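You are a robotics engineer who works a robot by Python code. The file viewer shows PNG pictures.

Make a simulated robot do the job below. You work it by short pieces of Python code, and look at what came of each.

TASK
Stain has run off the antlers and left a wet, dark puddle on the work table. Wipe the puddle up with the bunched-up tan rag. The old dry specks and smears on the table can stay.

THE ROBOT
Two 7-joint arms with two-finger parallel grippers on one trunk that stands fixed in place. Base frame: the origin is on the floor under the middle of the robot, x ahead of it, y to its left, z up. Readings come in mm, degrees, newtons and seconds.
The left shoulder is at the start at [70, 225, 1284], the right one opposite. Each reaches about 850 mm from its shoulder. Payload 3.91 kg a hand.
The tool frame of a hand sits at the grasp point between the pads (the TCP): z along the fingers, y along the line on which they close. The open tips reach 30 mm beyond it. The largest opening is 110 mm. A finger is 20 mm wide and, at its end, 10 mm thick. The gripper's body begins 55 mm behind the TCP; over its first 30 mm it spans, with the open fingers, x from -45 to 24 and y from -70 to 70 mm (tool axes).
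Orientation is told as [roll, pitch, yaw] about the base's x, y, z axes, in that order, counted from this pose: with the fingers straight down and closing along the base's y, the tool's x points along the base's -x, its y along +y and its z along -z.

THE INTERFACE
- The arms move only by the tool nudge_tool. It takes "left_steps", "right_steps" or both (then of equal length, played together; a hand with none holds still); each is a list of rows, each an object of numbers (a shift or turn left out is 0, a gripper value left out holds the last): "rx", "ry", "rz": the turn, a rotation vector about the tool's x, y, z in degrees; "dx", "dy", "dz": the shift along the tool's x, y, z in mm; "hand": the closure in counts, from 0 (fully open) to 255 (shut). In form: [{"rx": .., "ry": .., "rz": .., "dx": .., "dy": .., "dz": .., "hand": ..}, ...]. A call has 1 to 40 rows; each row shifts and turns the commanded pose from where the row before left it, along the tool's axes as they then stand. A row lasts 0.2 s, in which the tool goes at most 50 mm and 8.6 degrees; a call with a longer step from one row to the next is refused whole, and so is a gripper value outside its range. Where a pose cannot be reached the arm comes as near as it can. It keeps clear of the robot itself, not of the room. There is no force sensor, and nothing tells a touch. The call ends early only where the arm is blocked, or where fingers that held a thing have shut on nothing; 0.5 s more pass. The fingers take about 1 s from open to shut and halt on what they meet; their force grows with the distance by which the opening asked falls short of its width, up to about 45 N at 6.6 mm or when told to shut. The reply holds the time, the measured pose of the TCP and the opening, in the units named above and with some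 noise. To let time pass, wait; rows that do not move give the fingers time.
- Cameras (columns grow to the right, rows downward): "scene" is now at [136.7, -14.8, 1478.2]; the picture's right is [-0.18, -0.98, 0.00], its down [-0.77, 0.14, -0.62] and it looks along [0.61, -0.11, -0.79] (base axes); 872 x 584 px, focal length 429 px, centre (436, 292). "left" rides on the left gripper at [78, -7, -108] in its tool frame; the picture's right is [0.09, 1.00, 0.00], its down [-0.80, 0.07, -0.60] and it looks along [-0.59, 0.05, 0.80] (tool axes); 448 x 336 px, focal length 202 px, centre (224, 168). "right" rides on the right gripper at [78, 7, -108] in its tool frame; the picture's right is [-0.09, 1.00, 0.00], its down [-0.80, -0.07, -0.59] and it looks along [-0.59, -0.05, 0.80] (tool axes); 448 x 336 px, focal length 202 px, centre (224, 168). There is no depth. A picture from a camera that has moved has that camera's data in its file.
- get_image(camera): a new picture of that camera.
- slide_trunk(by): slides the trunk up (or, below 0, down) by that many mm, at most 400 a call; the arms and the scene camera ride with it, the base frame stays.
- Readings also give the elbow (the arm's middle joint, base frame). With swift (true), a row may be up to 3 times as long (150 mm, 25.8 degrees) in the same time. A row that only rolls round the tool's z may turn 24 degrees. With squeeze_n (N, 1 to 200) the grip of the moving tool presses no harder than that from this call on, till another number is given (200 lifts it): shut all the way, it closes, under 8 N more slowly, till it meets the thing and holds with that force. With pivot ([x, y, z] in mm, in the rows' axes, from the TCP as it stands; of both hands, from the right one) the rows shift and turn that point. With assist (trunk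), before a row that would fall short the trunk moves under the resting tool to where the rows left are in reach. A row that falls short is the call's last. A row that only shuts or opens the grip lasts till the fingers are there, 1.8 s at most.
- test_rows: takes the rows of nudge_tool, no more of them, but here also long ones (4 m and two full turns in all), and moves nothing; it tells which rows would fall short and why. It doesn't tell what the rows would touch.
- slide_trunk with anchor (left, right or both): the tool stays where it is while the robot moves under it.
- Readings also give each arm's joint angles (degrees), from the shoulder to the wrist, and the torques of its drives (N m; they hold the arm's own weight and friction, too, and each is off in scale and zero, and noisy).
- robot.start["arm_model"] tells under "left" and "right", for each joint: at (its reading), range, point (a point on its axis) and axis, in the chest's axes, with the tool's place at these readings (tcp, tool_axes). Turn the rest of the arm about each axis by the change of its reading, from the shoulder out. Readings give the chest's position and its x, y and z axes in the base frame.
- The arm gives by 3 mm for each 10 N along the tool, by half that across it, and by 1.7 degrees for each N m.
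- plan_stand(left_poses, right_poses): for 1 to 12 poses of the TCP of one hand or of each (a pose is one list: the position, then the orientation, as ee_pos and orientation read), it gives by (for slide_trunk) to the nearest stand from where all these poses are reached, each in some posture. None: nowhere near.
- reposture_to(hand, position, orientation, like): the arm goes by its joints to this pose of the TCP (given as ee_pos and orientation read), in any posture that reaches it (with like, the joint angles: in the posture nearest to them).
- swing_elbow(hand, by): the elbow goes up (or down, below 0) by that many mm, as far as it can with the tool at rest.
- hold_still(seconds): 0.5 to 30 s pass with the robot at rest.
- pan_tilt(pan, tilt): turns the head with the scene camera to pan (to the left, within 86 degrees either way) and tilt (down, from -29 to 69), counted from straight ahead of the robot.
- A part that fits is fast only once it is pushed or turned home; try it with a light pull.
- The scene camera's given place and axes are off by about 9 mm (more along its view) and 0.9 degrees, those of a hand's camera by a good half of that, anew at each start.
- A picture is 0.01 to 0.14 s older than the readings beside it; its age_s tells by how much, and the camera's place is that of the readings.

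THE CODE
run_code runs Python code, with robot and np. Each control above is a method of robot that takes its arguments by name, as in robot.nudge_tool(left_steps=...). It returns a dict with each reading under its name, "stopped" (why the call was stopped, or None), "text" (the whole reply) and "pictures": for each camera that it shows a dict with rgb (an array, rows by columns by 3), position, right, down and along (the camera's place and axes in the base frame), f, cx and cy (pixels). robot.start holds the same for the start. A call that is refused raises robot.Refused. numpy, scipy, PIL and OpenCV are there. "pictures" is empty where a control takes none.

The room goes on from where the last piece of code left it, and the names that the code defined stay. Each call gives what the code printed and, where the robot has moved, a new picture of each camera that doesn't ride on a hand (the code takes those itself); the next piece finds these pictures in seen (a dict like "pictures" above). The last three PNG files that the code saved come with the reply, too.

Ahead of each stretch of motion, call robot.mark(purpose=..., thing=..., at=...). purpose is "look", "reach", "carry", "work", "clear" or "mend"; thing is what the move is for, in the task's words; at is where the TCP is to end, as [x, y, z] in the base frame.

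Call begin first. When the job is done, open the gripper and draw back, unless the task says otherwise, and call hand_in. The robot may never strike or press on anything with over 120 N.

Request:
begin()

```text
The code runs in /workdir/runs/start0.
t: 0.0
left_ee_pos: [411.4, 166.7, 1246.0]
left_orientation: [0.1, 0.1, 0.0]
left_finger_gap: 110.2
left_joint angles: [149.6, 35.9, -119.3, 111.3, -83.8, 46.0, 155.4]
left_joint torques: [11.91, -1.5, 6.63, -5.69, 0.07, -0.01, -0.08]
left_elbow: [205.2, 389.2, 1498.1]
right_ee_pos: [360.1, -108.5, 1284.4]
right_orientation: [0.1, 0.0, -0.1]
right_finger_gap: 109.9
right_joint angles: [153.4, 31.1, -109.6, 114.7, -83.7, 54.4, 167.1]
right_joint torques: [10.65, -0.01, 5.7, -5.22, 0.0, 0.1, 0.03]
right_elbow: [196.2, -363.8, 1519.9]
trunk travel left (down, up): [-779.0, 161.0]
chest position: [4.9, 1.6, 1282.8]
chest axes: [[1.0, 0.0, -0.0033], [0.0, 1.0, -0.0002], [0.0033, 0.0002, 1.0]]
head pan, tilt: [-10.5, 51.8]
at 0 s; pictures: scene
```

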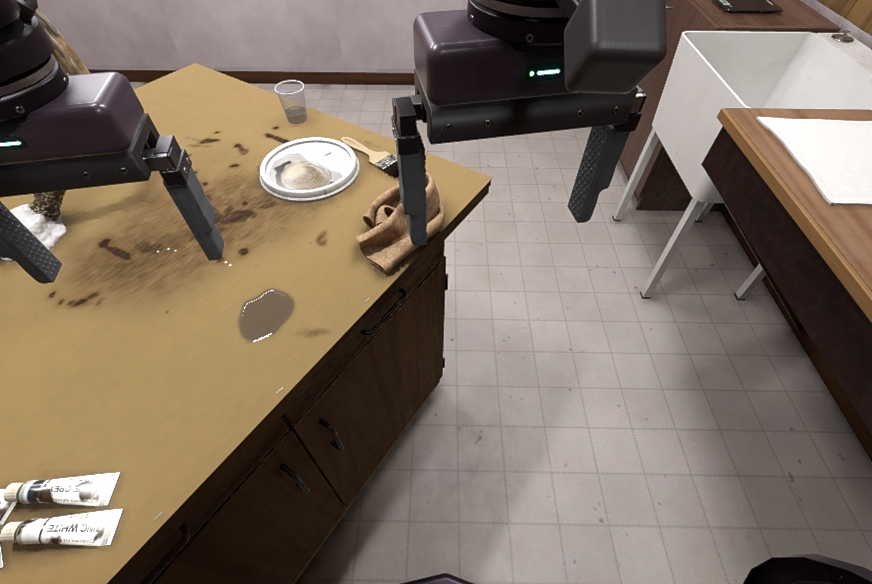

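```python
from PIL import Image
import json
print({k:v for k,v in robot.start.items() if k not in('pictures','text')})
P={}
for c in ['scene','left','right']:
    r=robot.get_image(camera=c)
    p=r['pictures'][c]; P[c]=p
    print(c,{k:v for k,v in p.items() if k!='rgb'})
    im=Image.fromarray(p['rgb']); im=im.resize((im.width*2,im.height*2),Image.LANCZOS); im.save(c+'0.png')
```

```text
{'stopped': None, 't': 0.0, 'left_ee_pos': [411.4, 166.7, 1246.0], 'left_orientation': [0.1, 0.1, 0.0], 'left_finger_gap': 110.2, 'left_joint angles': [149.6, 35.9, -119.3, 111.3, -83.8, 46.0, 155.4], 'left_joint torques': [11.91, -1.5, 6.63, -5.69, 0.07, -0.01, -0.08], 'left_elbow': [205.2, 389.2, 1498.1], 'right_ee_pos': [360.1, -108.5, 1284.4], 'right_orientation': [0.1, 0.0, -0.1], 'right_finger_gap': 109.9, 'right_joint angles': [153.4, 31.1, -109.6, 114.7, -83.7, 54.4, 167.1], 'right_joint torques': [10.65, -0.01, 5.7, -5.22, 0.0, 0.1, 0.03], 'right_elbow': [196.2, -363.8, 1519.9], 'trunk travel left (down, up)': [-779.0, 161.0], 'chest position': [4.9, 1.6, 1282.8], 'chest axes': [[1.0, 0.0, -0.0033], [0.0, 1.0, -0.0002], [0.0033, 0.0002, 1.0]], 'head pan, tilt': [-10.5, 51.8], 'arm_model': {'left': {'at': [149.58, 35.91, -119.33, 111.33, -83.75, 45.99, 155.38], 'range': [[-66.0, 170.0], [-23.0, 147.0], [-147.0, 147.0], [2.0, 144.0], [-84.0, 84.0], [-115.0, 115.0], [-172.0, 172.0]], 'point': [[65.8, 154.7, 0.4], [65.8, 224.7, 0.5], [102.5, 277.5, 63.4], [201.8, 386.5, 214.3], [352.8, 144.0, 207.9], [402.1, 166.5, 156.1], [402.4, 166.5, 101.1]], 'axis': [[0.0, -1.0, -0.0002], [-0.8639, -0.0001, 0.5036], [-0.4079, -0.5863, -0.6999], [0.6085, 0.397, -0.6871], [-0.6276, -0.2892, -0.7228], [-0.4166, 0.9091, -0.0021], [-0.0056, -0.0003, 1.0]], 'slides': [False, False, False, False, False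, False, False], 'tcp': [403.2, 166.6, -33.9], 'tool_axes': [[-1.0, 0.0001, -0.0056], [0.0001, 1.0, 0.0003], [0.0056, 0.0003, -1.0]]}, 'right': {'at': [153.37, 31.09, -109.57, 114.73, -83.71, 54.36, 167.08], 'range': [[-66.0, 170.0], [-23.0, 147.0], [-147.0, 147.0], [2.0, 144.0], [-84.0, 84.0], [-115.0, 115.0], [-172.0, 172.0]], 'point': [[65.8, -155.3, 0.4], [65.8, -225.3, 0.4], [100.2, -271.8, 69.4], [190.6, -364.1, 236.1], [290.1, -96.3, 235.2], [349.8, -109.9, 191.9], [350.2, -109.8, 136.9]], 'axis': [[0.0, -1.0, -0.0002], [0.8953, 0.0001, -0.4454], [0.3814, -0.5165, 0.7666], [-0.7665, 0.2868, 0.5746], [0.5626, -0.1317, 0.8162], [0.2239, 0.9746, 0.0029], [0.0066, 0.0015, -1.0]], 'slides': [False, False, False, False, False, False, False], 'tcp': [351.0, -109.6, 1.9], 'tool_axes': [[-1.0, 0.0004, -0.0066], [0.0004, 1.0, 0.0015], [0.0066, 0.0015, -1.0]]}}}
scene {'position': array([ 136.7,  -14.8, 1478.2]), 'right': array([-1.821e-01, -9.833e-01,  8.000e-04]), 'down': array([-0.7744,  0.1429, -0.6163]), 'along': array([ 0.6059, -0.1128, -0.7875]), 'f': 429.3, 'cx': 436.0, 'cy': 292.0, 'age_s': 0.021}
left {'position': array([ 334.1,  159.9, 1353.2]), 'right': array([-0.0872,  0.9962,  0.0015]), 'down': array([0.8013, 0.0693, 0.5943]), 'along': array([ 0.5919,  0.053 , -0.8042]), 'f': 201.7, 'cx': 224.0, 'cy': 168.0, 'age_s': 0.042}
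right {'position': array([ 282.1, -102. , 1389.6]), 'right': array([0.0881, 0.9961, 0.0013]), 'down': array([ 0.8013, -0.0716,  0.5939]), 'along': array([ 0.5917, -0.0513, -0.8045]), 'f': 201.7, 'cx': 224.0, 'cy': 168.0, 'age_s': 0.049}
at 0 s; pictures: scene0.png, left0.png, right0.png
```

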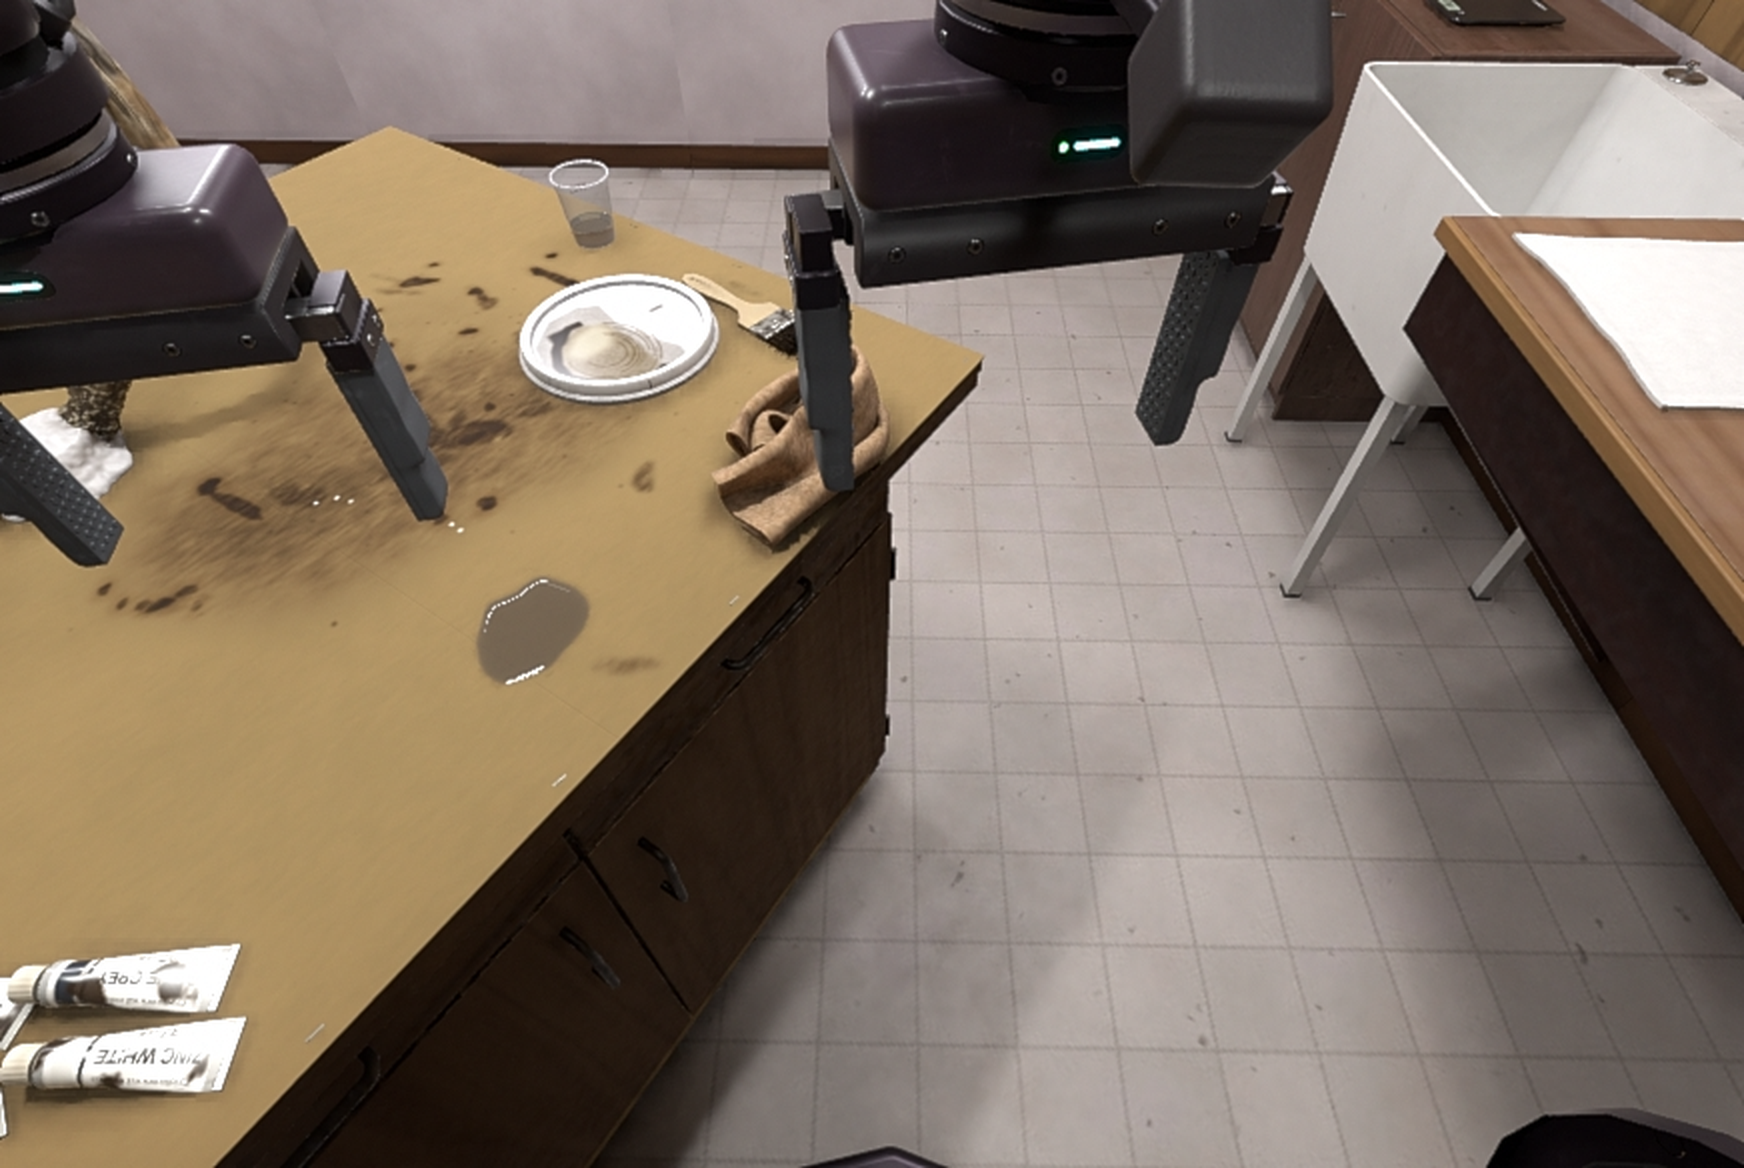

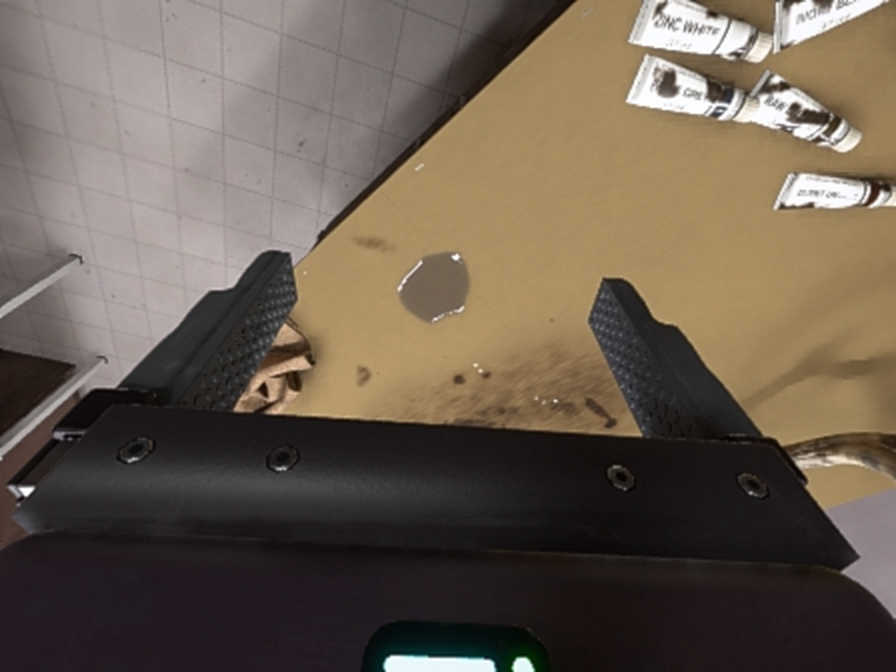

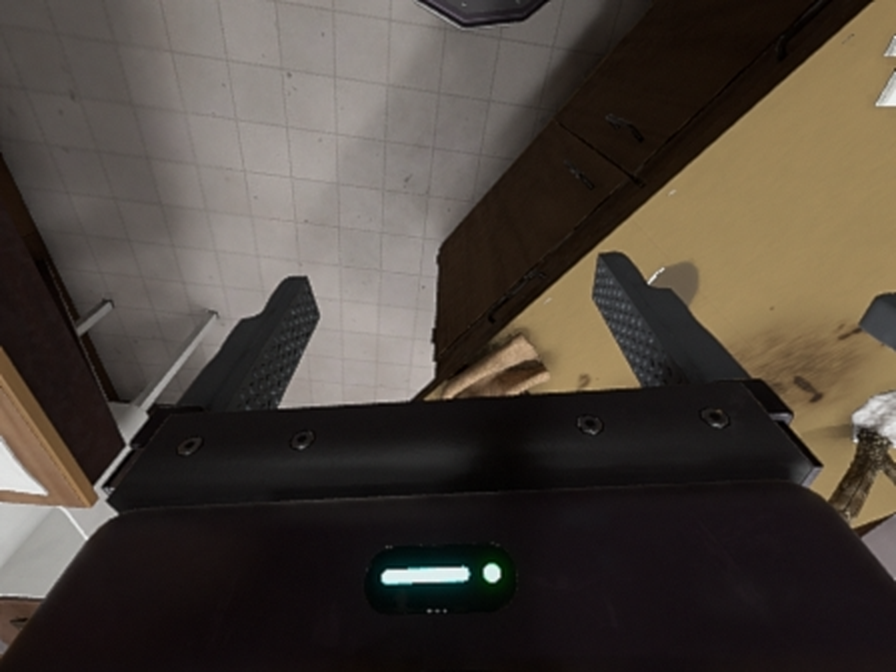

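```python
def ray(p,u,v):
    d=np.array(p['along'])+np.array(p['right'])*(u-p['cx'])/p['f']+np.array(p['down'])*(v-p['cy'])/p['f']
    return np.array(p['position'],float),d/np.linalg.norm(d)
def tri(obs):
    A=np.zeros((3,3));b=np.zeros(3);R=[]
    for p,u,v in obs:
        o,d=ray(p,u,v);M=np.eye(3)-np.outer(d,d);A+=M;b+=M@o;R.append((o,M))
    x=np.linalg.solve(A,b)
    return x.round(1),[round(float(np.linalg.norm(M@(x-o))),1) for o,M in R]
def onz(p,u,v,z):
    o,d=ray(p,u,v);return (o+d*(z-o[2])/d[2]).round(1)
def proj(p,X):
    d=np.array(X,float)-p['position'];z=d@p['along']
    return np.array([p['cx']+p['f']*(d@p['right'])/z,p['cy']+p['f']*(d@p['down'])/z])
F={'spot':dict(scene=(487,503),left=(459,379)),
'speck':dict(scene=(333,624),left=(552,320),right=(772,309)),
'comma':dict(scene=(644,477),left=(363,375),right=(585,381)),
'tube':dict(scene=(240,944),left=(626,100),right=(877,104)),
'tube2':dict(scene=(247,1017),left=(629,42)),
'mark':dict(scene=(559,780),left=(420,167),right=(672,192)),
'mark2':dict(scene=(734,600),left=(304,273),right=(548,300)),
'head':dict(scene=(208,486),left=(610,423),right=(817,397)),
}
for k,f in F.items():
    print(k,tri([(P[c],u/2,v/2) for c,(u,v) in f.items()]))
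    if 'right' in f: print('   LR',tri([(P[c],f[c][0]/2,f[c][1]/2) for c in ('left','right')]))
def crop(p,box,s,name):
    im=Image.fromarray(p['rgb']).crop(box);im.resize((im.width*s,im.height*s),Image.BICUBIC).save(name)
crop(P['scene'],(330,130,500,300),6,'a.png')
crop(P['scene'],(130,200,350,370),6,'b.png')
```

```text
spot (array([682.7, 207.5, 962.2]), [5.9, 5.9])
speck (array([626.5, 335. , 902.5]), [12.9, 7.6, 7.1])
   LR (array([623.7, 323.8, 912.2]), [2.6, 2.6])
comma (array([724.7,  78. , 926.8]), [9.7, 3.9, 6.0])
   LR (array([729.3,  73.7, 924.8]), [0.6, 0.6])
tube (array([368.8, 342.3, 906.6]), [10.3, 6.8, 8.2])
   LR (array([370. , 328.7, 920.9]), [4.2, 4.2])
tube2 (array([319. , 326.1, 912.6]), [6.9, 6.9])
mark (array([442.1, 146.1, 916.8]), [9.4, 4.9, 5.6])
   LR (array([443.5, 141. , 921.6]), [1.9, 1.9])
mark2 (array([573.8,  12. , 921.4]), [7.6, 2.8, 5.5])
   LR (array([576.1,   8.4, 921. ]), [2.0, 2.0])
head (array([823. , 485.1, 897.2]), [15.1, 9.9, 6.0])
   LR (array([812.8, 466.5, 911.3]), [0.8, 0.8])
at 0 s; pictures: a.png, b.png
```

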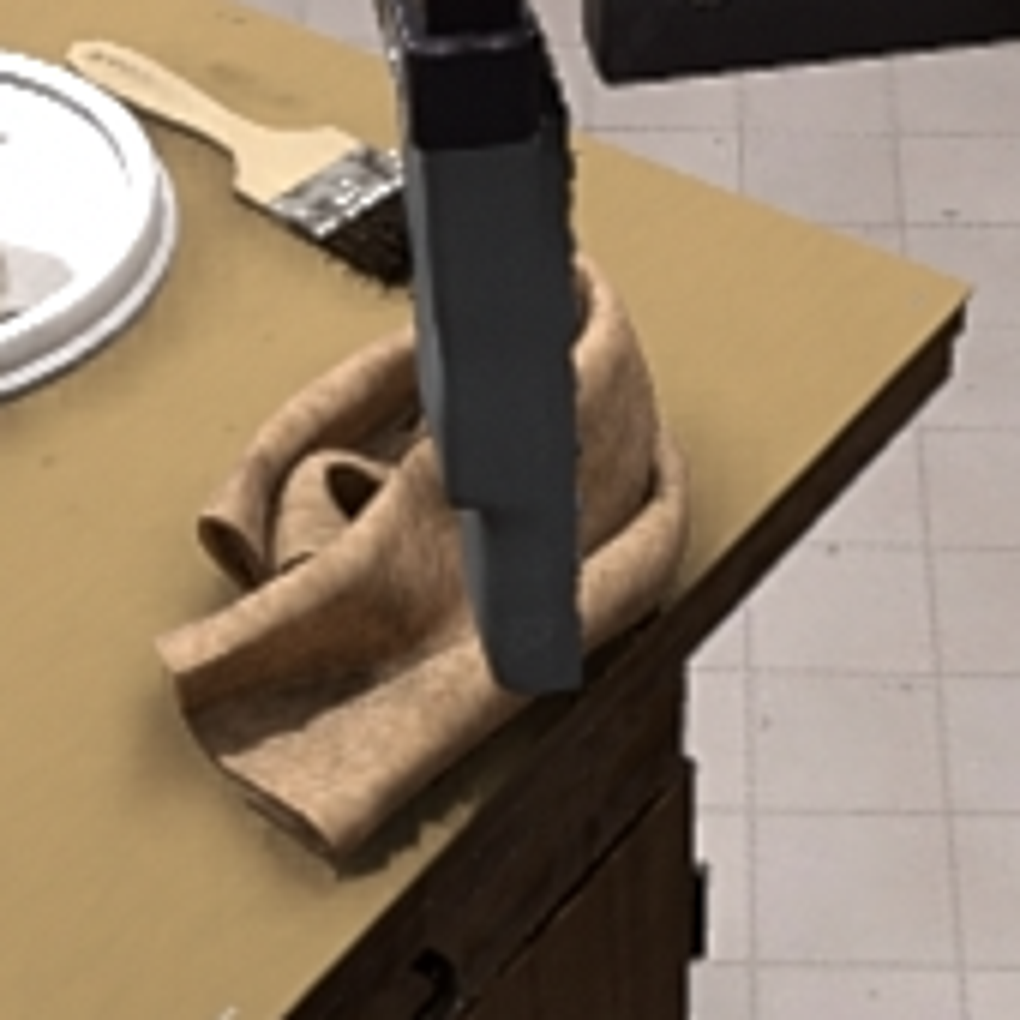

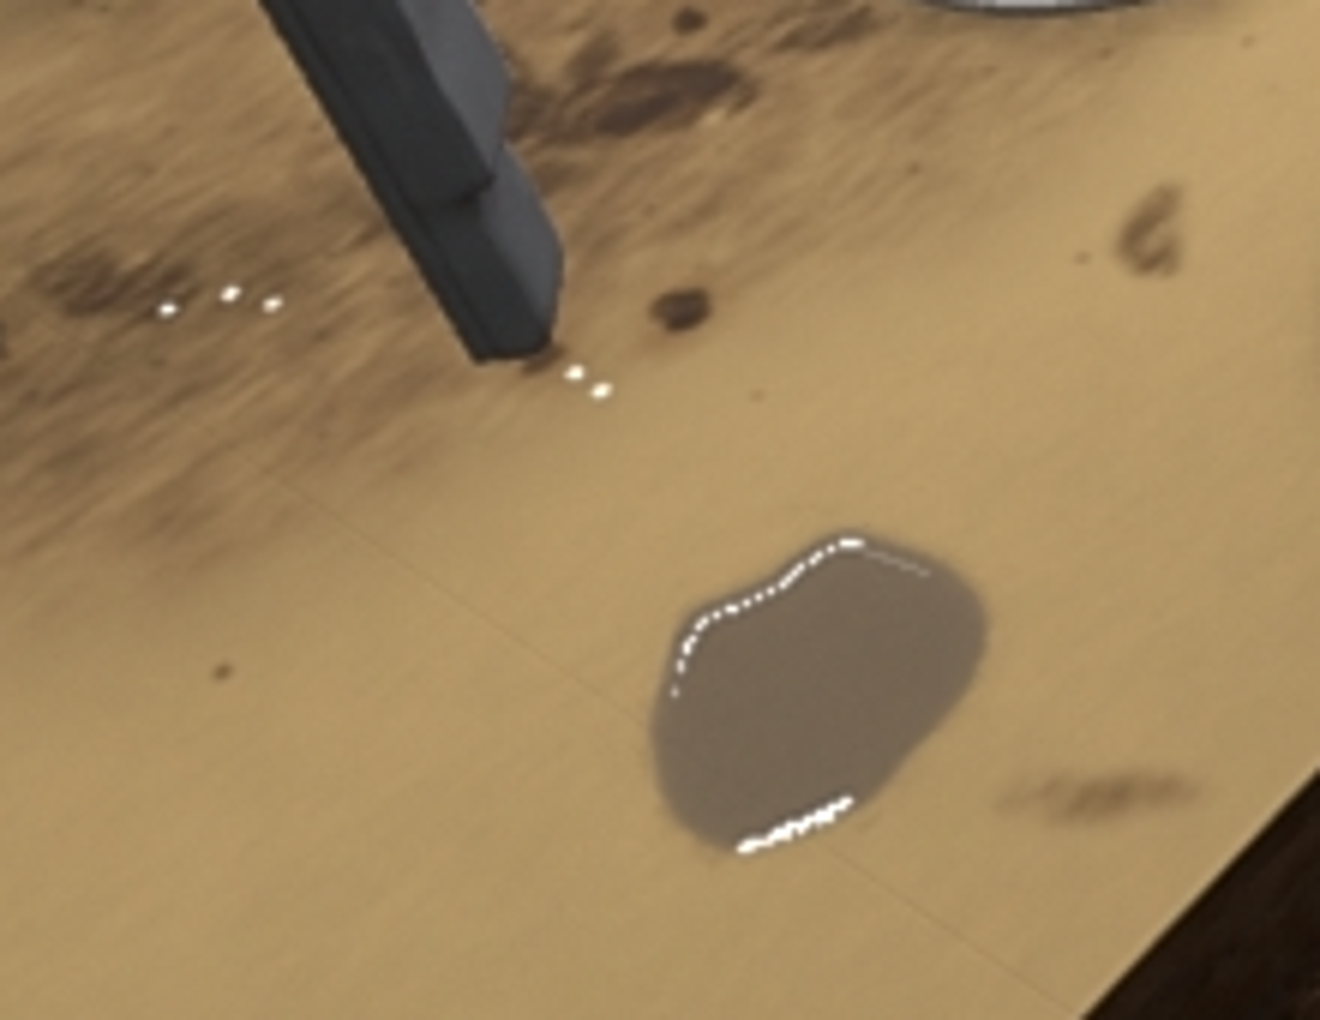

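```python
import cv2
def topview(p,z,x0,x1,y0,y1,s=2,name='top.png',grid=50):
    xs=np.arange(x1,x0,-1/s);ys=np.arange(y1,y0,-1/s)
    X,Y=np.meshgrid(xs,ys,indexing='ij')
    D=np.stack([X,Y,np.full_like(X,z)],-1)-p['position']
    w=D@p['along'];u=p['cx']+p['f']*(D@p['right'])/w;v=p['cy']+p['f']*(D@p['down'])/w
    im=cv2.remap(p['rgb'],(u-.5).astype('f4'),(v-.5).astype('f4'),cv2.INTER_CUBIC)
    im=np.ascontiguousarray(im)
    if grid:
      for x in range(int(np.ceil(x0/grid)*grid),int(x1),grid):
        r=int((x1-x)*s);cv2.line(im,(0,r),(im.shape[1],r),(0,255,255),1);cv2.putText(im,str(x),(2,r-2),0,.45,(255,0,0),1)
      for y in range(int(np.ceil(y0/grid)*grid),int(y1),grid):
        c=int((y1-y)*s);cv2.line(im,(c,0),(c,im.shape[0]),(0,255,255),1);cv2.putText(im,str(y),(c+2,12),0,.45,(255,0,0),1)
    if name: Image.fromarray(im).save(name)
    return im
topview(P['scene'],915,400,950,-250,450,name='a.png')
topview(P['left'],915,400,950,-250,450,name='b.png')
topview(P['right'],915,400,950,-250,450,name='c.png')
for hand in ['left','right']:
  for pitch in [0,-15,-30]:
    for nm,ps in dict(rag=[[710,-60,945]],pud=[[560,190,945],[600,240,945],[500,240,945]]).items():
        r=robot.plan_stand(**{hand+'_poses':[q+[0,pitch,0] for q in ps]})
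        print(hand,pitch,nm,r['text'])
```

```text
left 0 rag by: None
left 0 pud by: -100.0
left -15 rag by: None
left -15 pud by: 0.0
left -30 rag by: -100.0
left -30 pud by: 0.0
right 0 rag by: None
right 0 pud by: None
right -15 rag by: -100.0
right -15 pud by: None
right -30 rag by: -100.0
right -30 pud by: None
at 0 s; pictures: scene, a.png, b.png, c.png
```

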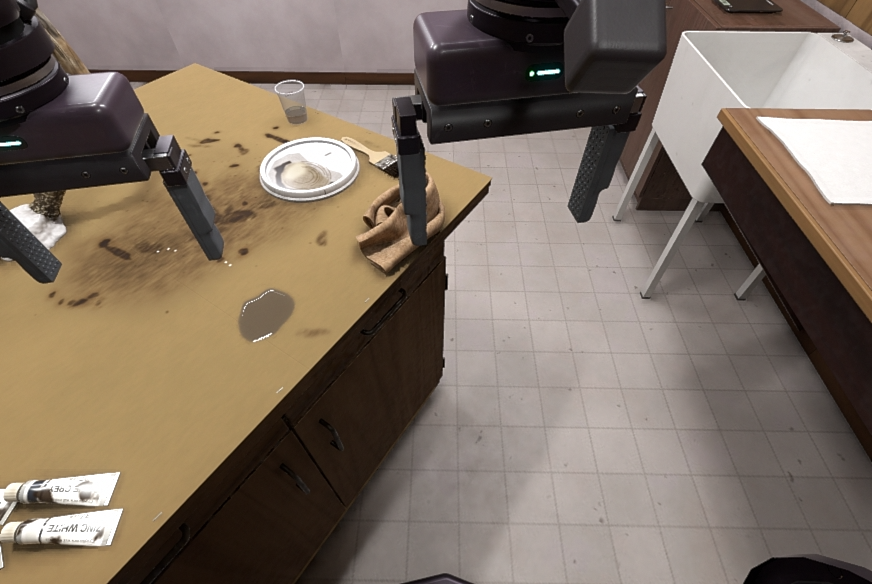

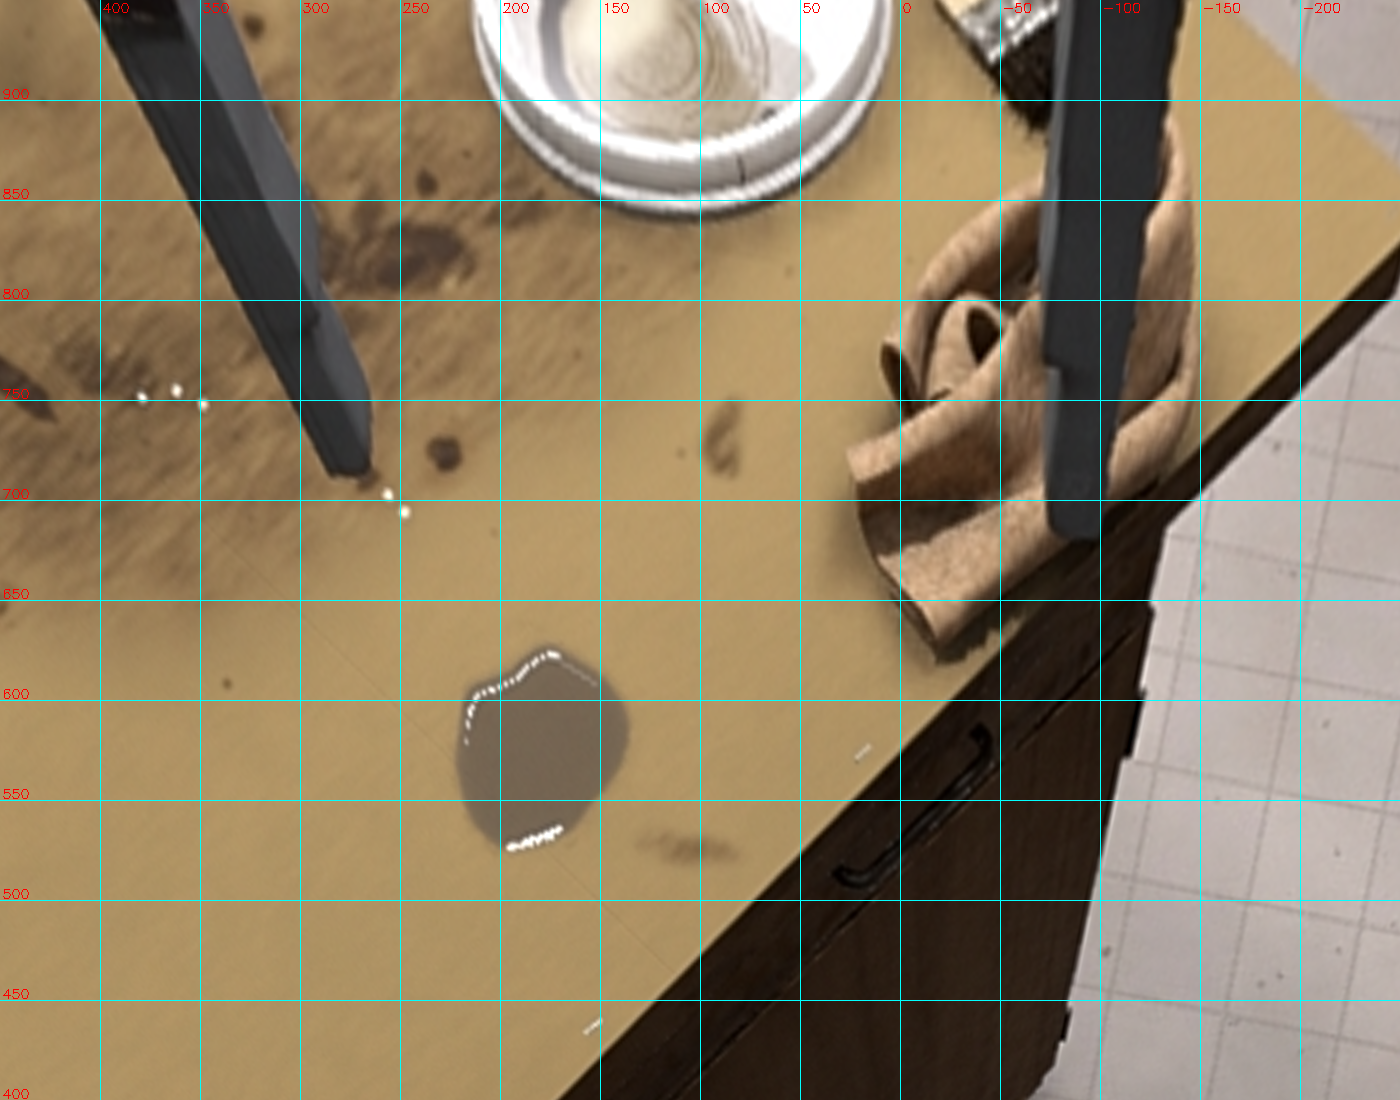

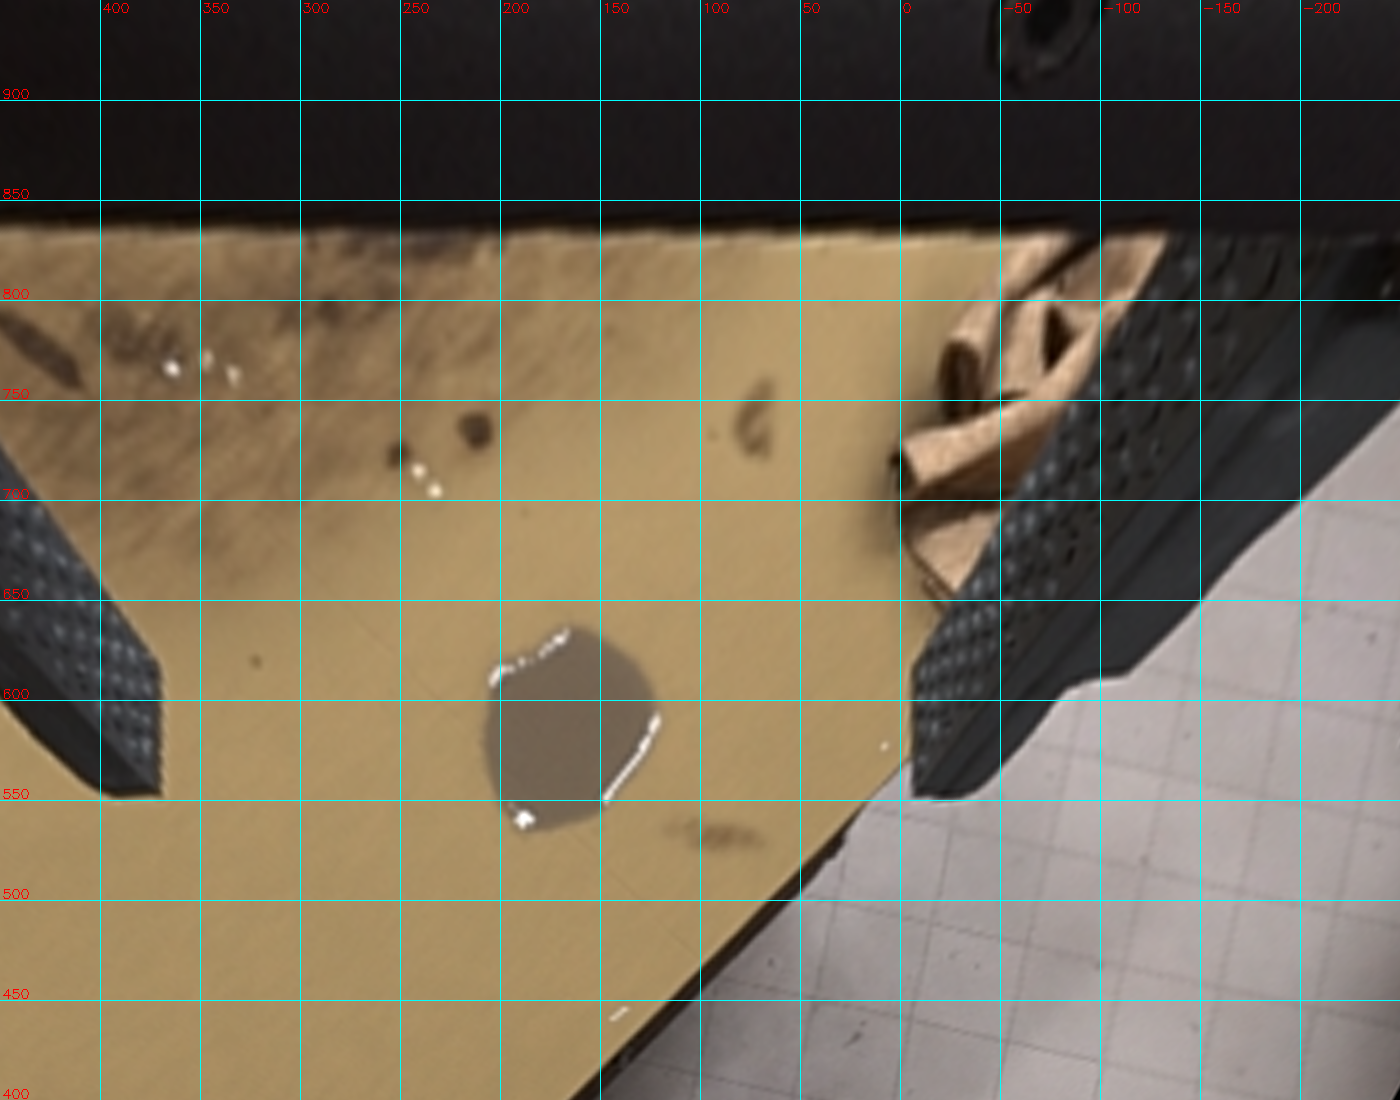

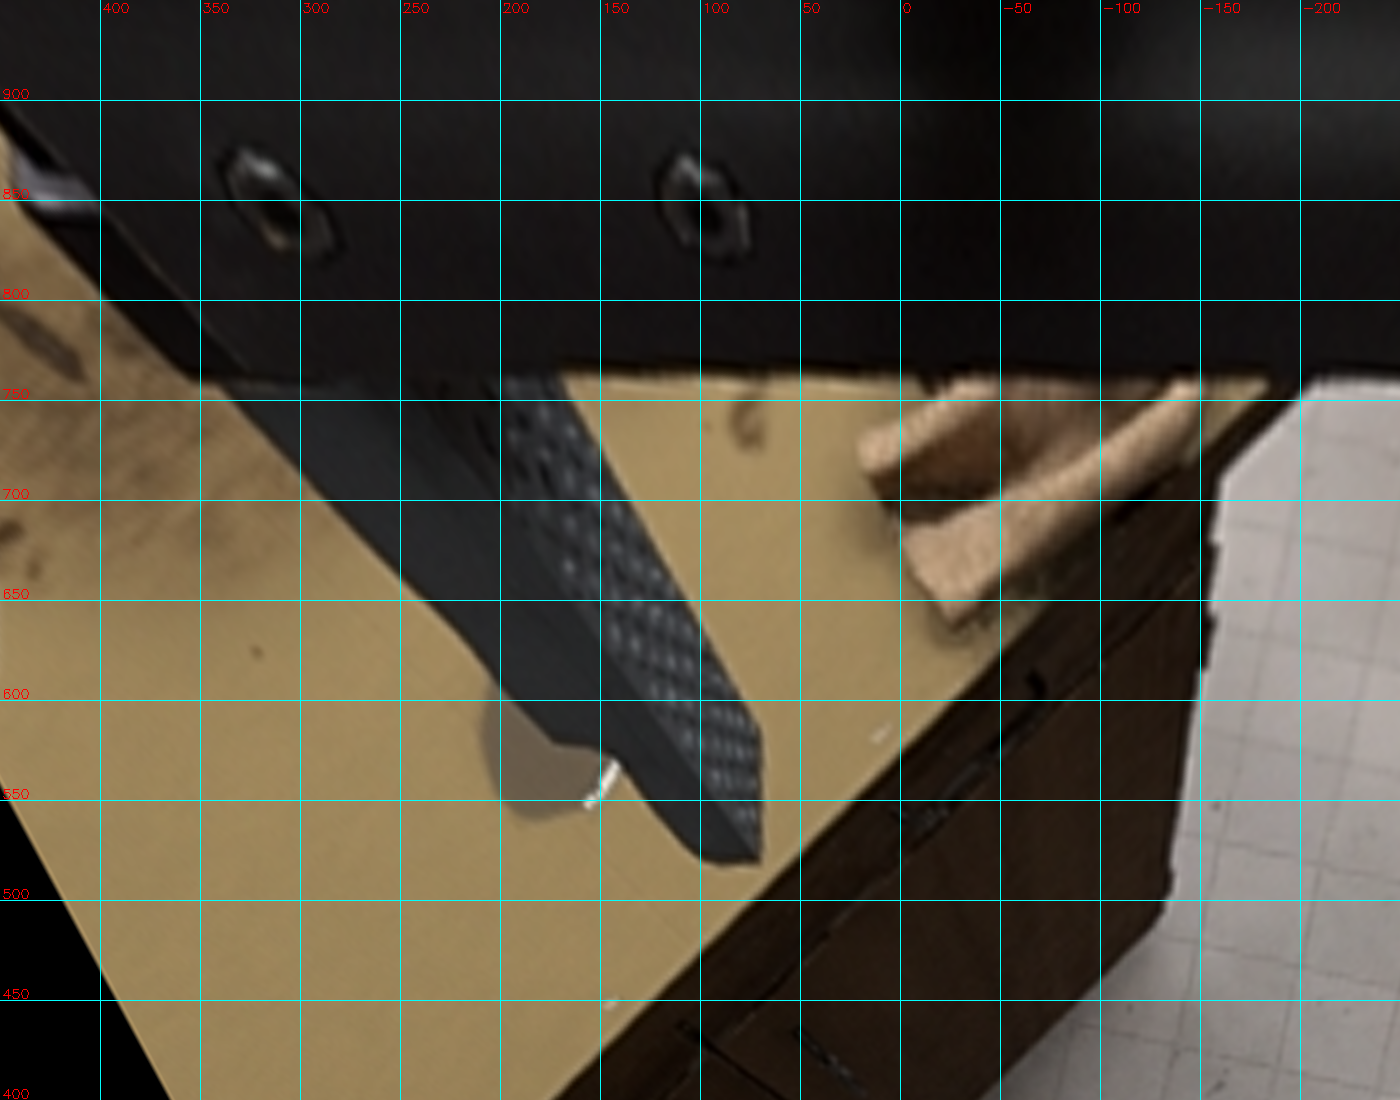

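```python
from scipy.spatial.transform import Rotation as Rot, Slerp
from scipy.optimize import least_squares
R0=np.diag([-1.,1,-1])
def RofO(o): return Rot.from_euler('xyz',o,degrees=True).as_matrix()@R0
def OofR(R): return Rot.from_matrix(R@R0.T).as_euler('xyz',degrees=True)
AM=robot.start['arm_model']
def fk(h,q):
    m=AM[h];R=np.eye(3);t=np.zeros(3);pts=[]
    for i in range(7):
        p=np.array(m['point'][i]);a=np.array(m['axis'][i]);a=a/np.linalg.norm(a)
        pts.append(R@p+t)
        Ri=Rot.from_rotvec(a*np.radians(q[i]-m['at'][i])).as_matrix()
        t=t+R@(p-Ri@p);R=R@Ri
    return R@np.array(m['tcp'])+t,R@np.array(m['tool_axes']).T,np.array(pts)
q=list(AM['left']['at'])
for e in [2,10,20,30,40,50,60,80]:
    q[3]=e;_,_,pts=fk('left',q);print(e,np.linalg.norm(pts[5]-pts[1]).round())
for pos in [[720,-45,960],[745,-70,960]]:
  for yaw in [-25,-40,-55]:
    print(pos,yaw,[(pt,robot.plan_stand(left_poses=[pos+[0,pt,yaw]])['text']) for pt in [-20,-25,-30,-35,-40,-45]])
# rag points
def tv(x,y,c): return (P[c],*proj(P[c],[x,y,915]))
print('ridge end',tri([tv(728,-2,'left'),tv(730,21,'right')]))
print('loop',tri([tv(797,-76,'left'),(P['scene'],*proj(P['scene'],[797+10,-37-17,915]))]))
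print('left tube',tri([tv(778,-28,'left'),(P['scene'],*proj(P['scene'],[777+10,6-17,915]))]))
print('ridge end',tri([tv(728,-2,'left'),(P['scene'],*proj(P['scene'],[724+10,26-15,915]))]))
```

```text
2 598.0
10 599.0
20 596.0
30 588.0
40 576.0
50 559.0
60 539.0
80 486.0
[720, -45, 960] -25 [(-20, 'by: None'), (-25, 'by: -100.0'), (-30, 'by: -100.0'), (-35, 'by: -100.0'), (-40, 'by: -100.0'), (-45, 'by: -200.0')]
[720, -45, 960] -40 [(-20, 'by: None'), (-25, 'by: None'), (-30, 'by: -100.0'), (-35, 'by: -100.0'), (-40, 'by: -100.0'), (-45, 'by: -200.0')]
[720, -45, 960] -55 [(-20, 'by: None'), (-25, 'by: None'), (-30, 'by: -200.0'), (-35, 'by: -100.0'), (-40, 'by: -100.0'), (-45, 'by: -200.0')]
[745, -70, 960] -25 [(-20, 'by: None'), (-25, 'by: None'), (-30, 'by: None'), (-35, 'by: None'), (-40, 'by: -100.0'), (-45, 'by: -200.0')]
[745, -70, 960] -40 [(-20, 'by: None'), (-25, 'by: None'), (-30, 'by: None'), (-35, 'by: None'), (-40, 'by: -100.0'), (-45, 'by: -200.0')]
[745, -70, 960] -55 [(-20, 'by: None'), (-25, 'by: None'), (-30, 'by: None'), (-35, 'by: None'), (-40, 'by: None'), (-45, 'by: -200.0')]
ridge end (array([695.2,  11.5, 951.7]), [0.1, 0.1])
loop (array([746.8, -50.3, 964.1]), [1.1, 1.1])
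left tube (array([738., -11., 956.]), [1.1, 1.1])
ridge end (array([699.6,   9.6, 947. ]), [0.3, 0.3])
at 0 s; pictures: scene
```

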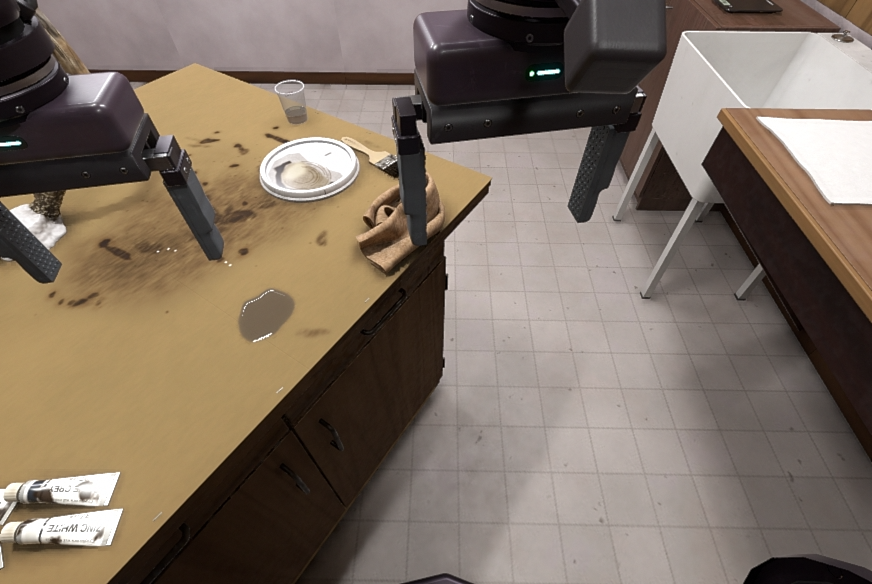

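```python
CH=np.array(robot.start['chest position']);CA=np.array(robot.start['chest axes']).T
def ik(h,pos,o,dz,q0,w=0.02):
    Rt=CA.T@RofO(o);pt=CA.T@(np.array(pos)-CH-[0,0,dz]);rg=np.array(AM[h]['range'])
    q0=np.clip(q0,rg[:,0]+.01,rg[:,1]-.01)
    def f(q):
        p,R,_=fk(h,q);return np.r_[p-pt,Rot.from_matrix(R@Rt.T).as_rotvec()*300,w*(q-q0)]
    s=least_squares(f,q0,bounds=(rg[:,0],rg[:,1]))
    return s.x,np.linalg.norm(s.fun[:6]),CA@fk(h,s.x)[2][3]+CH+[0,0,dz]
np.set_printoptions(suppress=True,precision=1,linewidth=150)
q0=np.array(AM['left']['at'])
for dz in [-100,-150,-200]:
  for pos,o in [([725,-55,960],[0,-30,-45]),([725,-55,960],[0,-35,-55]),([725,-55,960],[10,-30,-55]),([585,167,960],[0,-35,-55]),([585,167,960],[0,-35,-20])]:
    q,e,el=ik('left',pos,o,dz,q0);print(dz,pos,o,q,round(e,1),el)
q0=np.array(AM['right']['at'])
for dz in [-150]:
  for pos,o in [([725,-55,960],[0,-15,15]),([725,-55,960],[15,-5,-55]),([585,167,960],[15,-5,-30]),([620,210,960],[15,-5,-30])]:
    q,e,el=ik('right',pos,o,dz,q0);print('R',dz,pos,o,q,round(e,1),el)
crop(P['left'],(90,130,190,230),8,'a.png');crop(P['right'],(200,150,300,220),8,'b.png')
```

```text
-100 [725, -55, 960] [0, -30, -45] [ 103.2   -8.5 -137.    39.4  -28.4   34.7  122. ] 0.0 [ 361.   168.5 1235.9]
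-100 [725, -55, 960] [0, -35, -55] [ 101.8   -3.5 -133.    42.1  -23.    34.5  111.7] 0.0 [ 365.8  193.6 1230.7]
-100 [725, -55, 960] [10, -30, -55] [ 105.4   -8.4 -137.8   44.7  -28.7   27.7  116.2] 0.0 [ 358.9  169.2 1247.1]
-100 [585, 167, 960] [0, -35, -55] [ 120.1   46.5 -134.4   98.6  -29.1   17.9   94. ] 0.0 [ 265.3  434.3 1279.4]
-100 [585, 167, 960] [0, -35, -20] [ 122.5   42.1 -133.7  107.4  -37.3   -6.9  132.3] 0.0 [ 274.   416.8 1296.1]
-150 [725, -55, 960] [0, -30, -45] [ 108.5   -8.3 -136.4   40.4  -30.4   38.4  122.8] 0.0 [ 355.   169.5 1212.6]
-150 [725, -55, 960] [0, -35, -55] [ 107.1   -3.  -132.2   43.5  -25.3   37.7  112.8] 0.0 [ 360.3  195.8 1208. ]
-150 [725, -55, 960] [10, -30, -55] [ 110.7   -8.1 -137.    45.6  -30.8   31.6  116.7] 0.0 [ 351.9  170.6 1223.7]
-150 [585, 167, 960] [0, -35, -55] [ 125.8   47.2 -132.5   99.2  -34.1   21.7   95.5] 0.0 [ 252.7  436.5 1247.4]
-150 [585, 167, 960] [0, -35, -20] [ 128.2   43.  -131.1  108.1  -42.8   -2.   133.7] 0.0 [ 259.2  420.  1264.6]
-200 [725, -55, 960] [0, -30, -45] [ 113.1   -9.  -137.4   39.3  -31.2   43.7  124.2] 0.0 [ 347.1  165.9 1185. ]
-200 [725, -55, 960] [0, -35, -55] [ 111.8   -3.5 -132.4   42.7  -26.9   42.2  114.2] 0.0 [ 352.9  193.2 1181.4]
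-200 [725, -55, 960] [10, -30, -55] [ 115.4   -8.7 -137.3   44.5  -32.3   36.8  117.4] 0.0 [ 343.1  167.7 1196.1]
-200 [585, 167, 960] [0, -35, -55] [ 131.    47.  -130.6   98.5  -38.8   26.2   96.8] 0.0 [ 242.   435.5 1214.6]
-200 [585, 167, 960] [0, -35, -20] [ 133.5   43.1 -128.6  107.3  -47.7    3.6  134.6] 0.0 [ 246.   420.  1231.8]
R -150 [725, -55, 960] [0, -15, 15] [ 106.1  -11.8 -147.    26.6  -51.8   52.1  132.7] 0.2 [ 355.3 -151.4 1197.7]
R -150 [725, -55, 960] [15, -5, -55] [  98.3  -15.1 -120.1    5.9  -75.5   31.1  172. ] 12.9 [ 354.2 -128.7 1164.4]
R -150 [585, 167, 960] [15, -5, -30] [100.1 -23.  -89.9  28.3 -80.6   5.1 172. ] 0.9 [ 334.9  -88.1 1180. ]
R -150 [620, 210, 960] [15, -5, -30] [ 98.8 -23.  -90.   28.4 -74.6   3.9 172. ] 42.7 [ 335.9  -88.1 1174. ]
at 0 s; pictures: a.png, b.png
```

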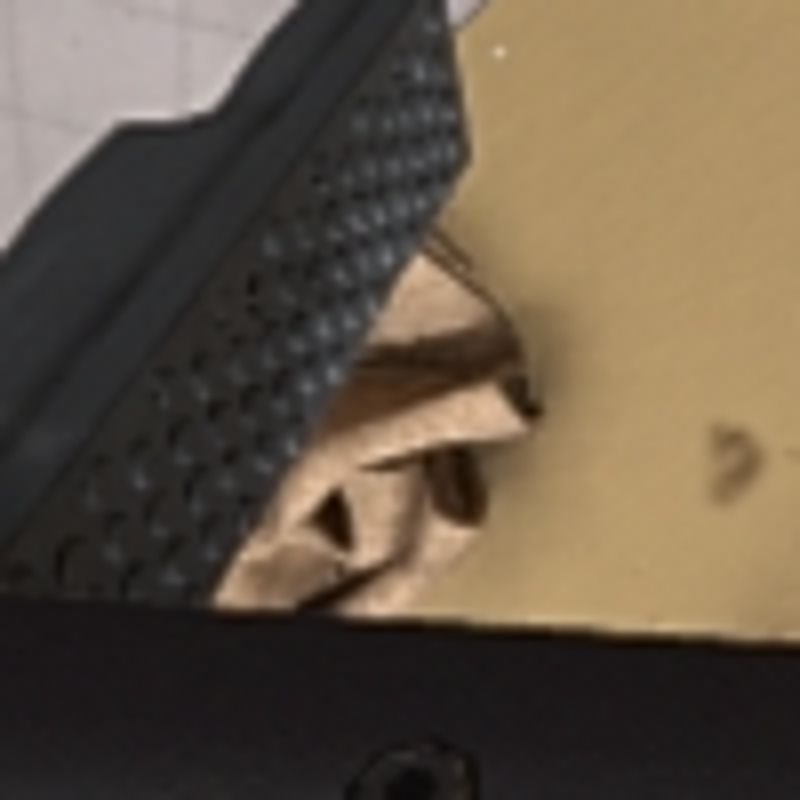

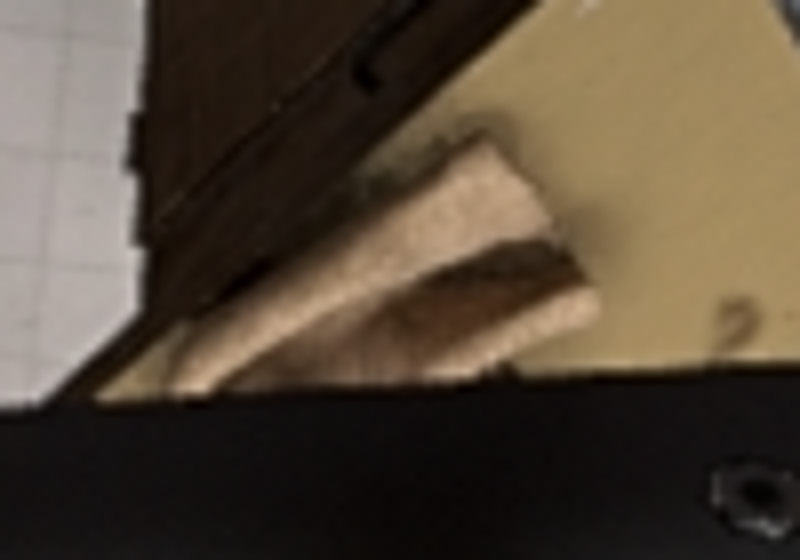

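```python
cmd={'p':np.array(robot.start['left_ee_pos']),'R':RofO(robot.start['left_orientation'])}
def rows_from(poses,p=None,R=None):
    p=cmd['p'] if p is None else p;R=cmd['R'] if R is None else R;rows=[]
    for pn,Rn in poses:
        d=R.T@(pn-p);rv=Rot.from_matrix(R.T@Rn).as_rotvec(degrees=True)
        rows.append(dict(dx=float(d[0]),dy=float(d[1]),dz=float(d[2]),rx=float(rv[0]),ry=float(rv[1]),rz=float(rv[2])));p,R=pn,Rn
    return rows
def line(p1,o1,n,p0=None,Ra=None,ease=True):
    p0=cmd['p'] if p0 is None else np.array(p0,float);Ra=cmd['R'] if Ra is None else Ra
    R1=Ra if o1 is None else RofO(o1);sl=Slerp([0,1],Rot.from_matrix([Ra,R1]));out=[]
    for i in range(1,n+1):
        t=i/n;s=(0.5*t+0.5*(3*t*t-2*t**3)) if ease else t
        out.append((p0+(np.array(p1,float)-p0)*s,sl(min(s,1)).as_matrix()))
    return out
def show(r):
    print(r['stopped'],'t',r['t'],r['left_ee_pos'],r['left_orientation'],'gap',r['left_finger_gap'],'q',r['left_joint angles'],'tau',r['left_joint torques'],'chest',r['chest position'])
LOG=[]
def go(poses,hand=None,**kw):
    rows=rows_from(poses)
    if hand is not None: rows[0]['hand']=hand
    r=robot.nudge_tool(left_steps=rows,**kw);show(r);LOG.append(r)
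    if r['stopped'] is None: cmd['p'],cmd['R']=poses[-1]
    else: print(r['text']);cmd['p'],cmd['R']=np.array(r['left_ee_pos']),RofO(r['left_orientation'])
    return r
def snap(c,name=None,s=3,rot=False):
    p=robot.get_image(camera=c)['pictures'][c]
    if name:
        im=Image.fromarray(p['rgb']);im=im.resize((im.width*s,im.height*s),Image.BICUBIC)
        (im.rotate(180) if rot else im).save(name)
    return p
robot.mark(purpose='reach',thing='tan rag',at=[725,-55,960])
r=robot.slide_trunk(by=-100);show(r)
cmd['p']=np.array(r['left_ee_pos']);cmd['R']=RofO(r['left_orientation'])
P1={c:snap(c) for c in ['scene','left','right']}
ps=line([610,40,1110],[0,-12,-38],7)
t=robot.test_rows(left_steps=rows_from(ps));print(t['text'])
```

```text
None t 1.8 [410.4, 166.6, 1147.5] [0.1, 0.0, 0.0] gap 110.2 q [149.6, 35.9, -119.3, 111.3, -83.9, 46.1, 155.3] tau [11.41, -0.99, 6.36, -5.5, 0.16, -0.09, -0.03] chest [2.9, 0.8, 1184.2]
every row is in reach
at 2 s; pictures: scene
```

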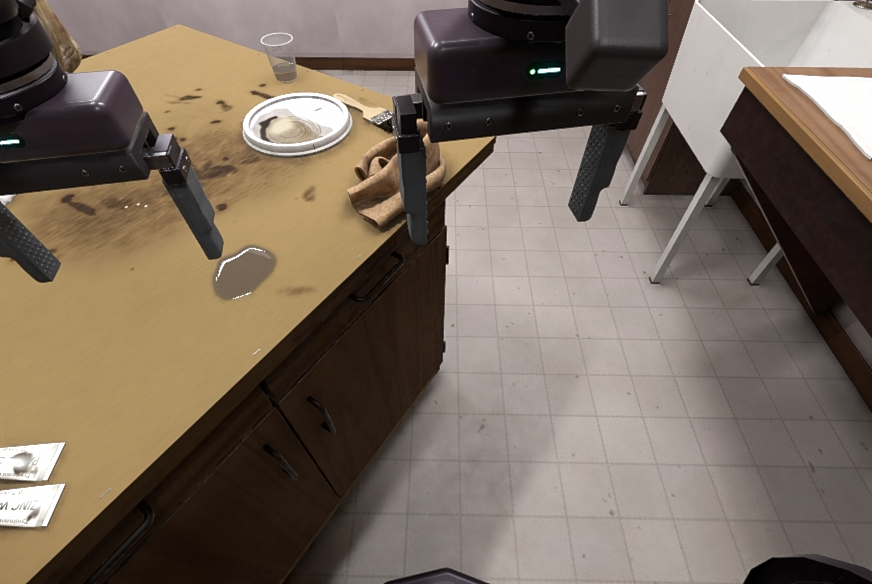

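```python
ps=line([615,40,1100],[0,-17,-40],7)
t=robot.test_rows(left_steps=rows_from(ps));print(t['text'])
if 'every row' in t['text']:
    r=go(ps)
    P2={c:snap(c) for c in ['scene','right']};P2['left']=snap('left','a.png',rot=True)
```

```text
every row is in reach
None t 3.7 [614.9, 40.4, 1098.0] [0.0, -16.9, -40.3] gap 110.2 q [130.6, 10.4, -127.3, 74.3, -54.0, 38.7, 120.5] tau [18.69, 2.65, 6.69, -6.23, 0.66, -0.22, -0.03] chest [4.7, 0.5, 1184.4]
at 4 s; pictures: scene, a.png
```

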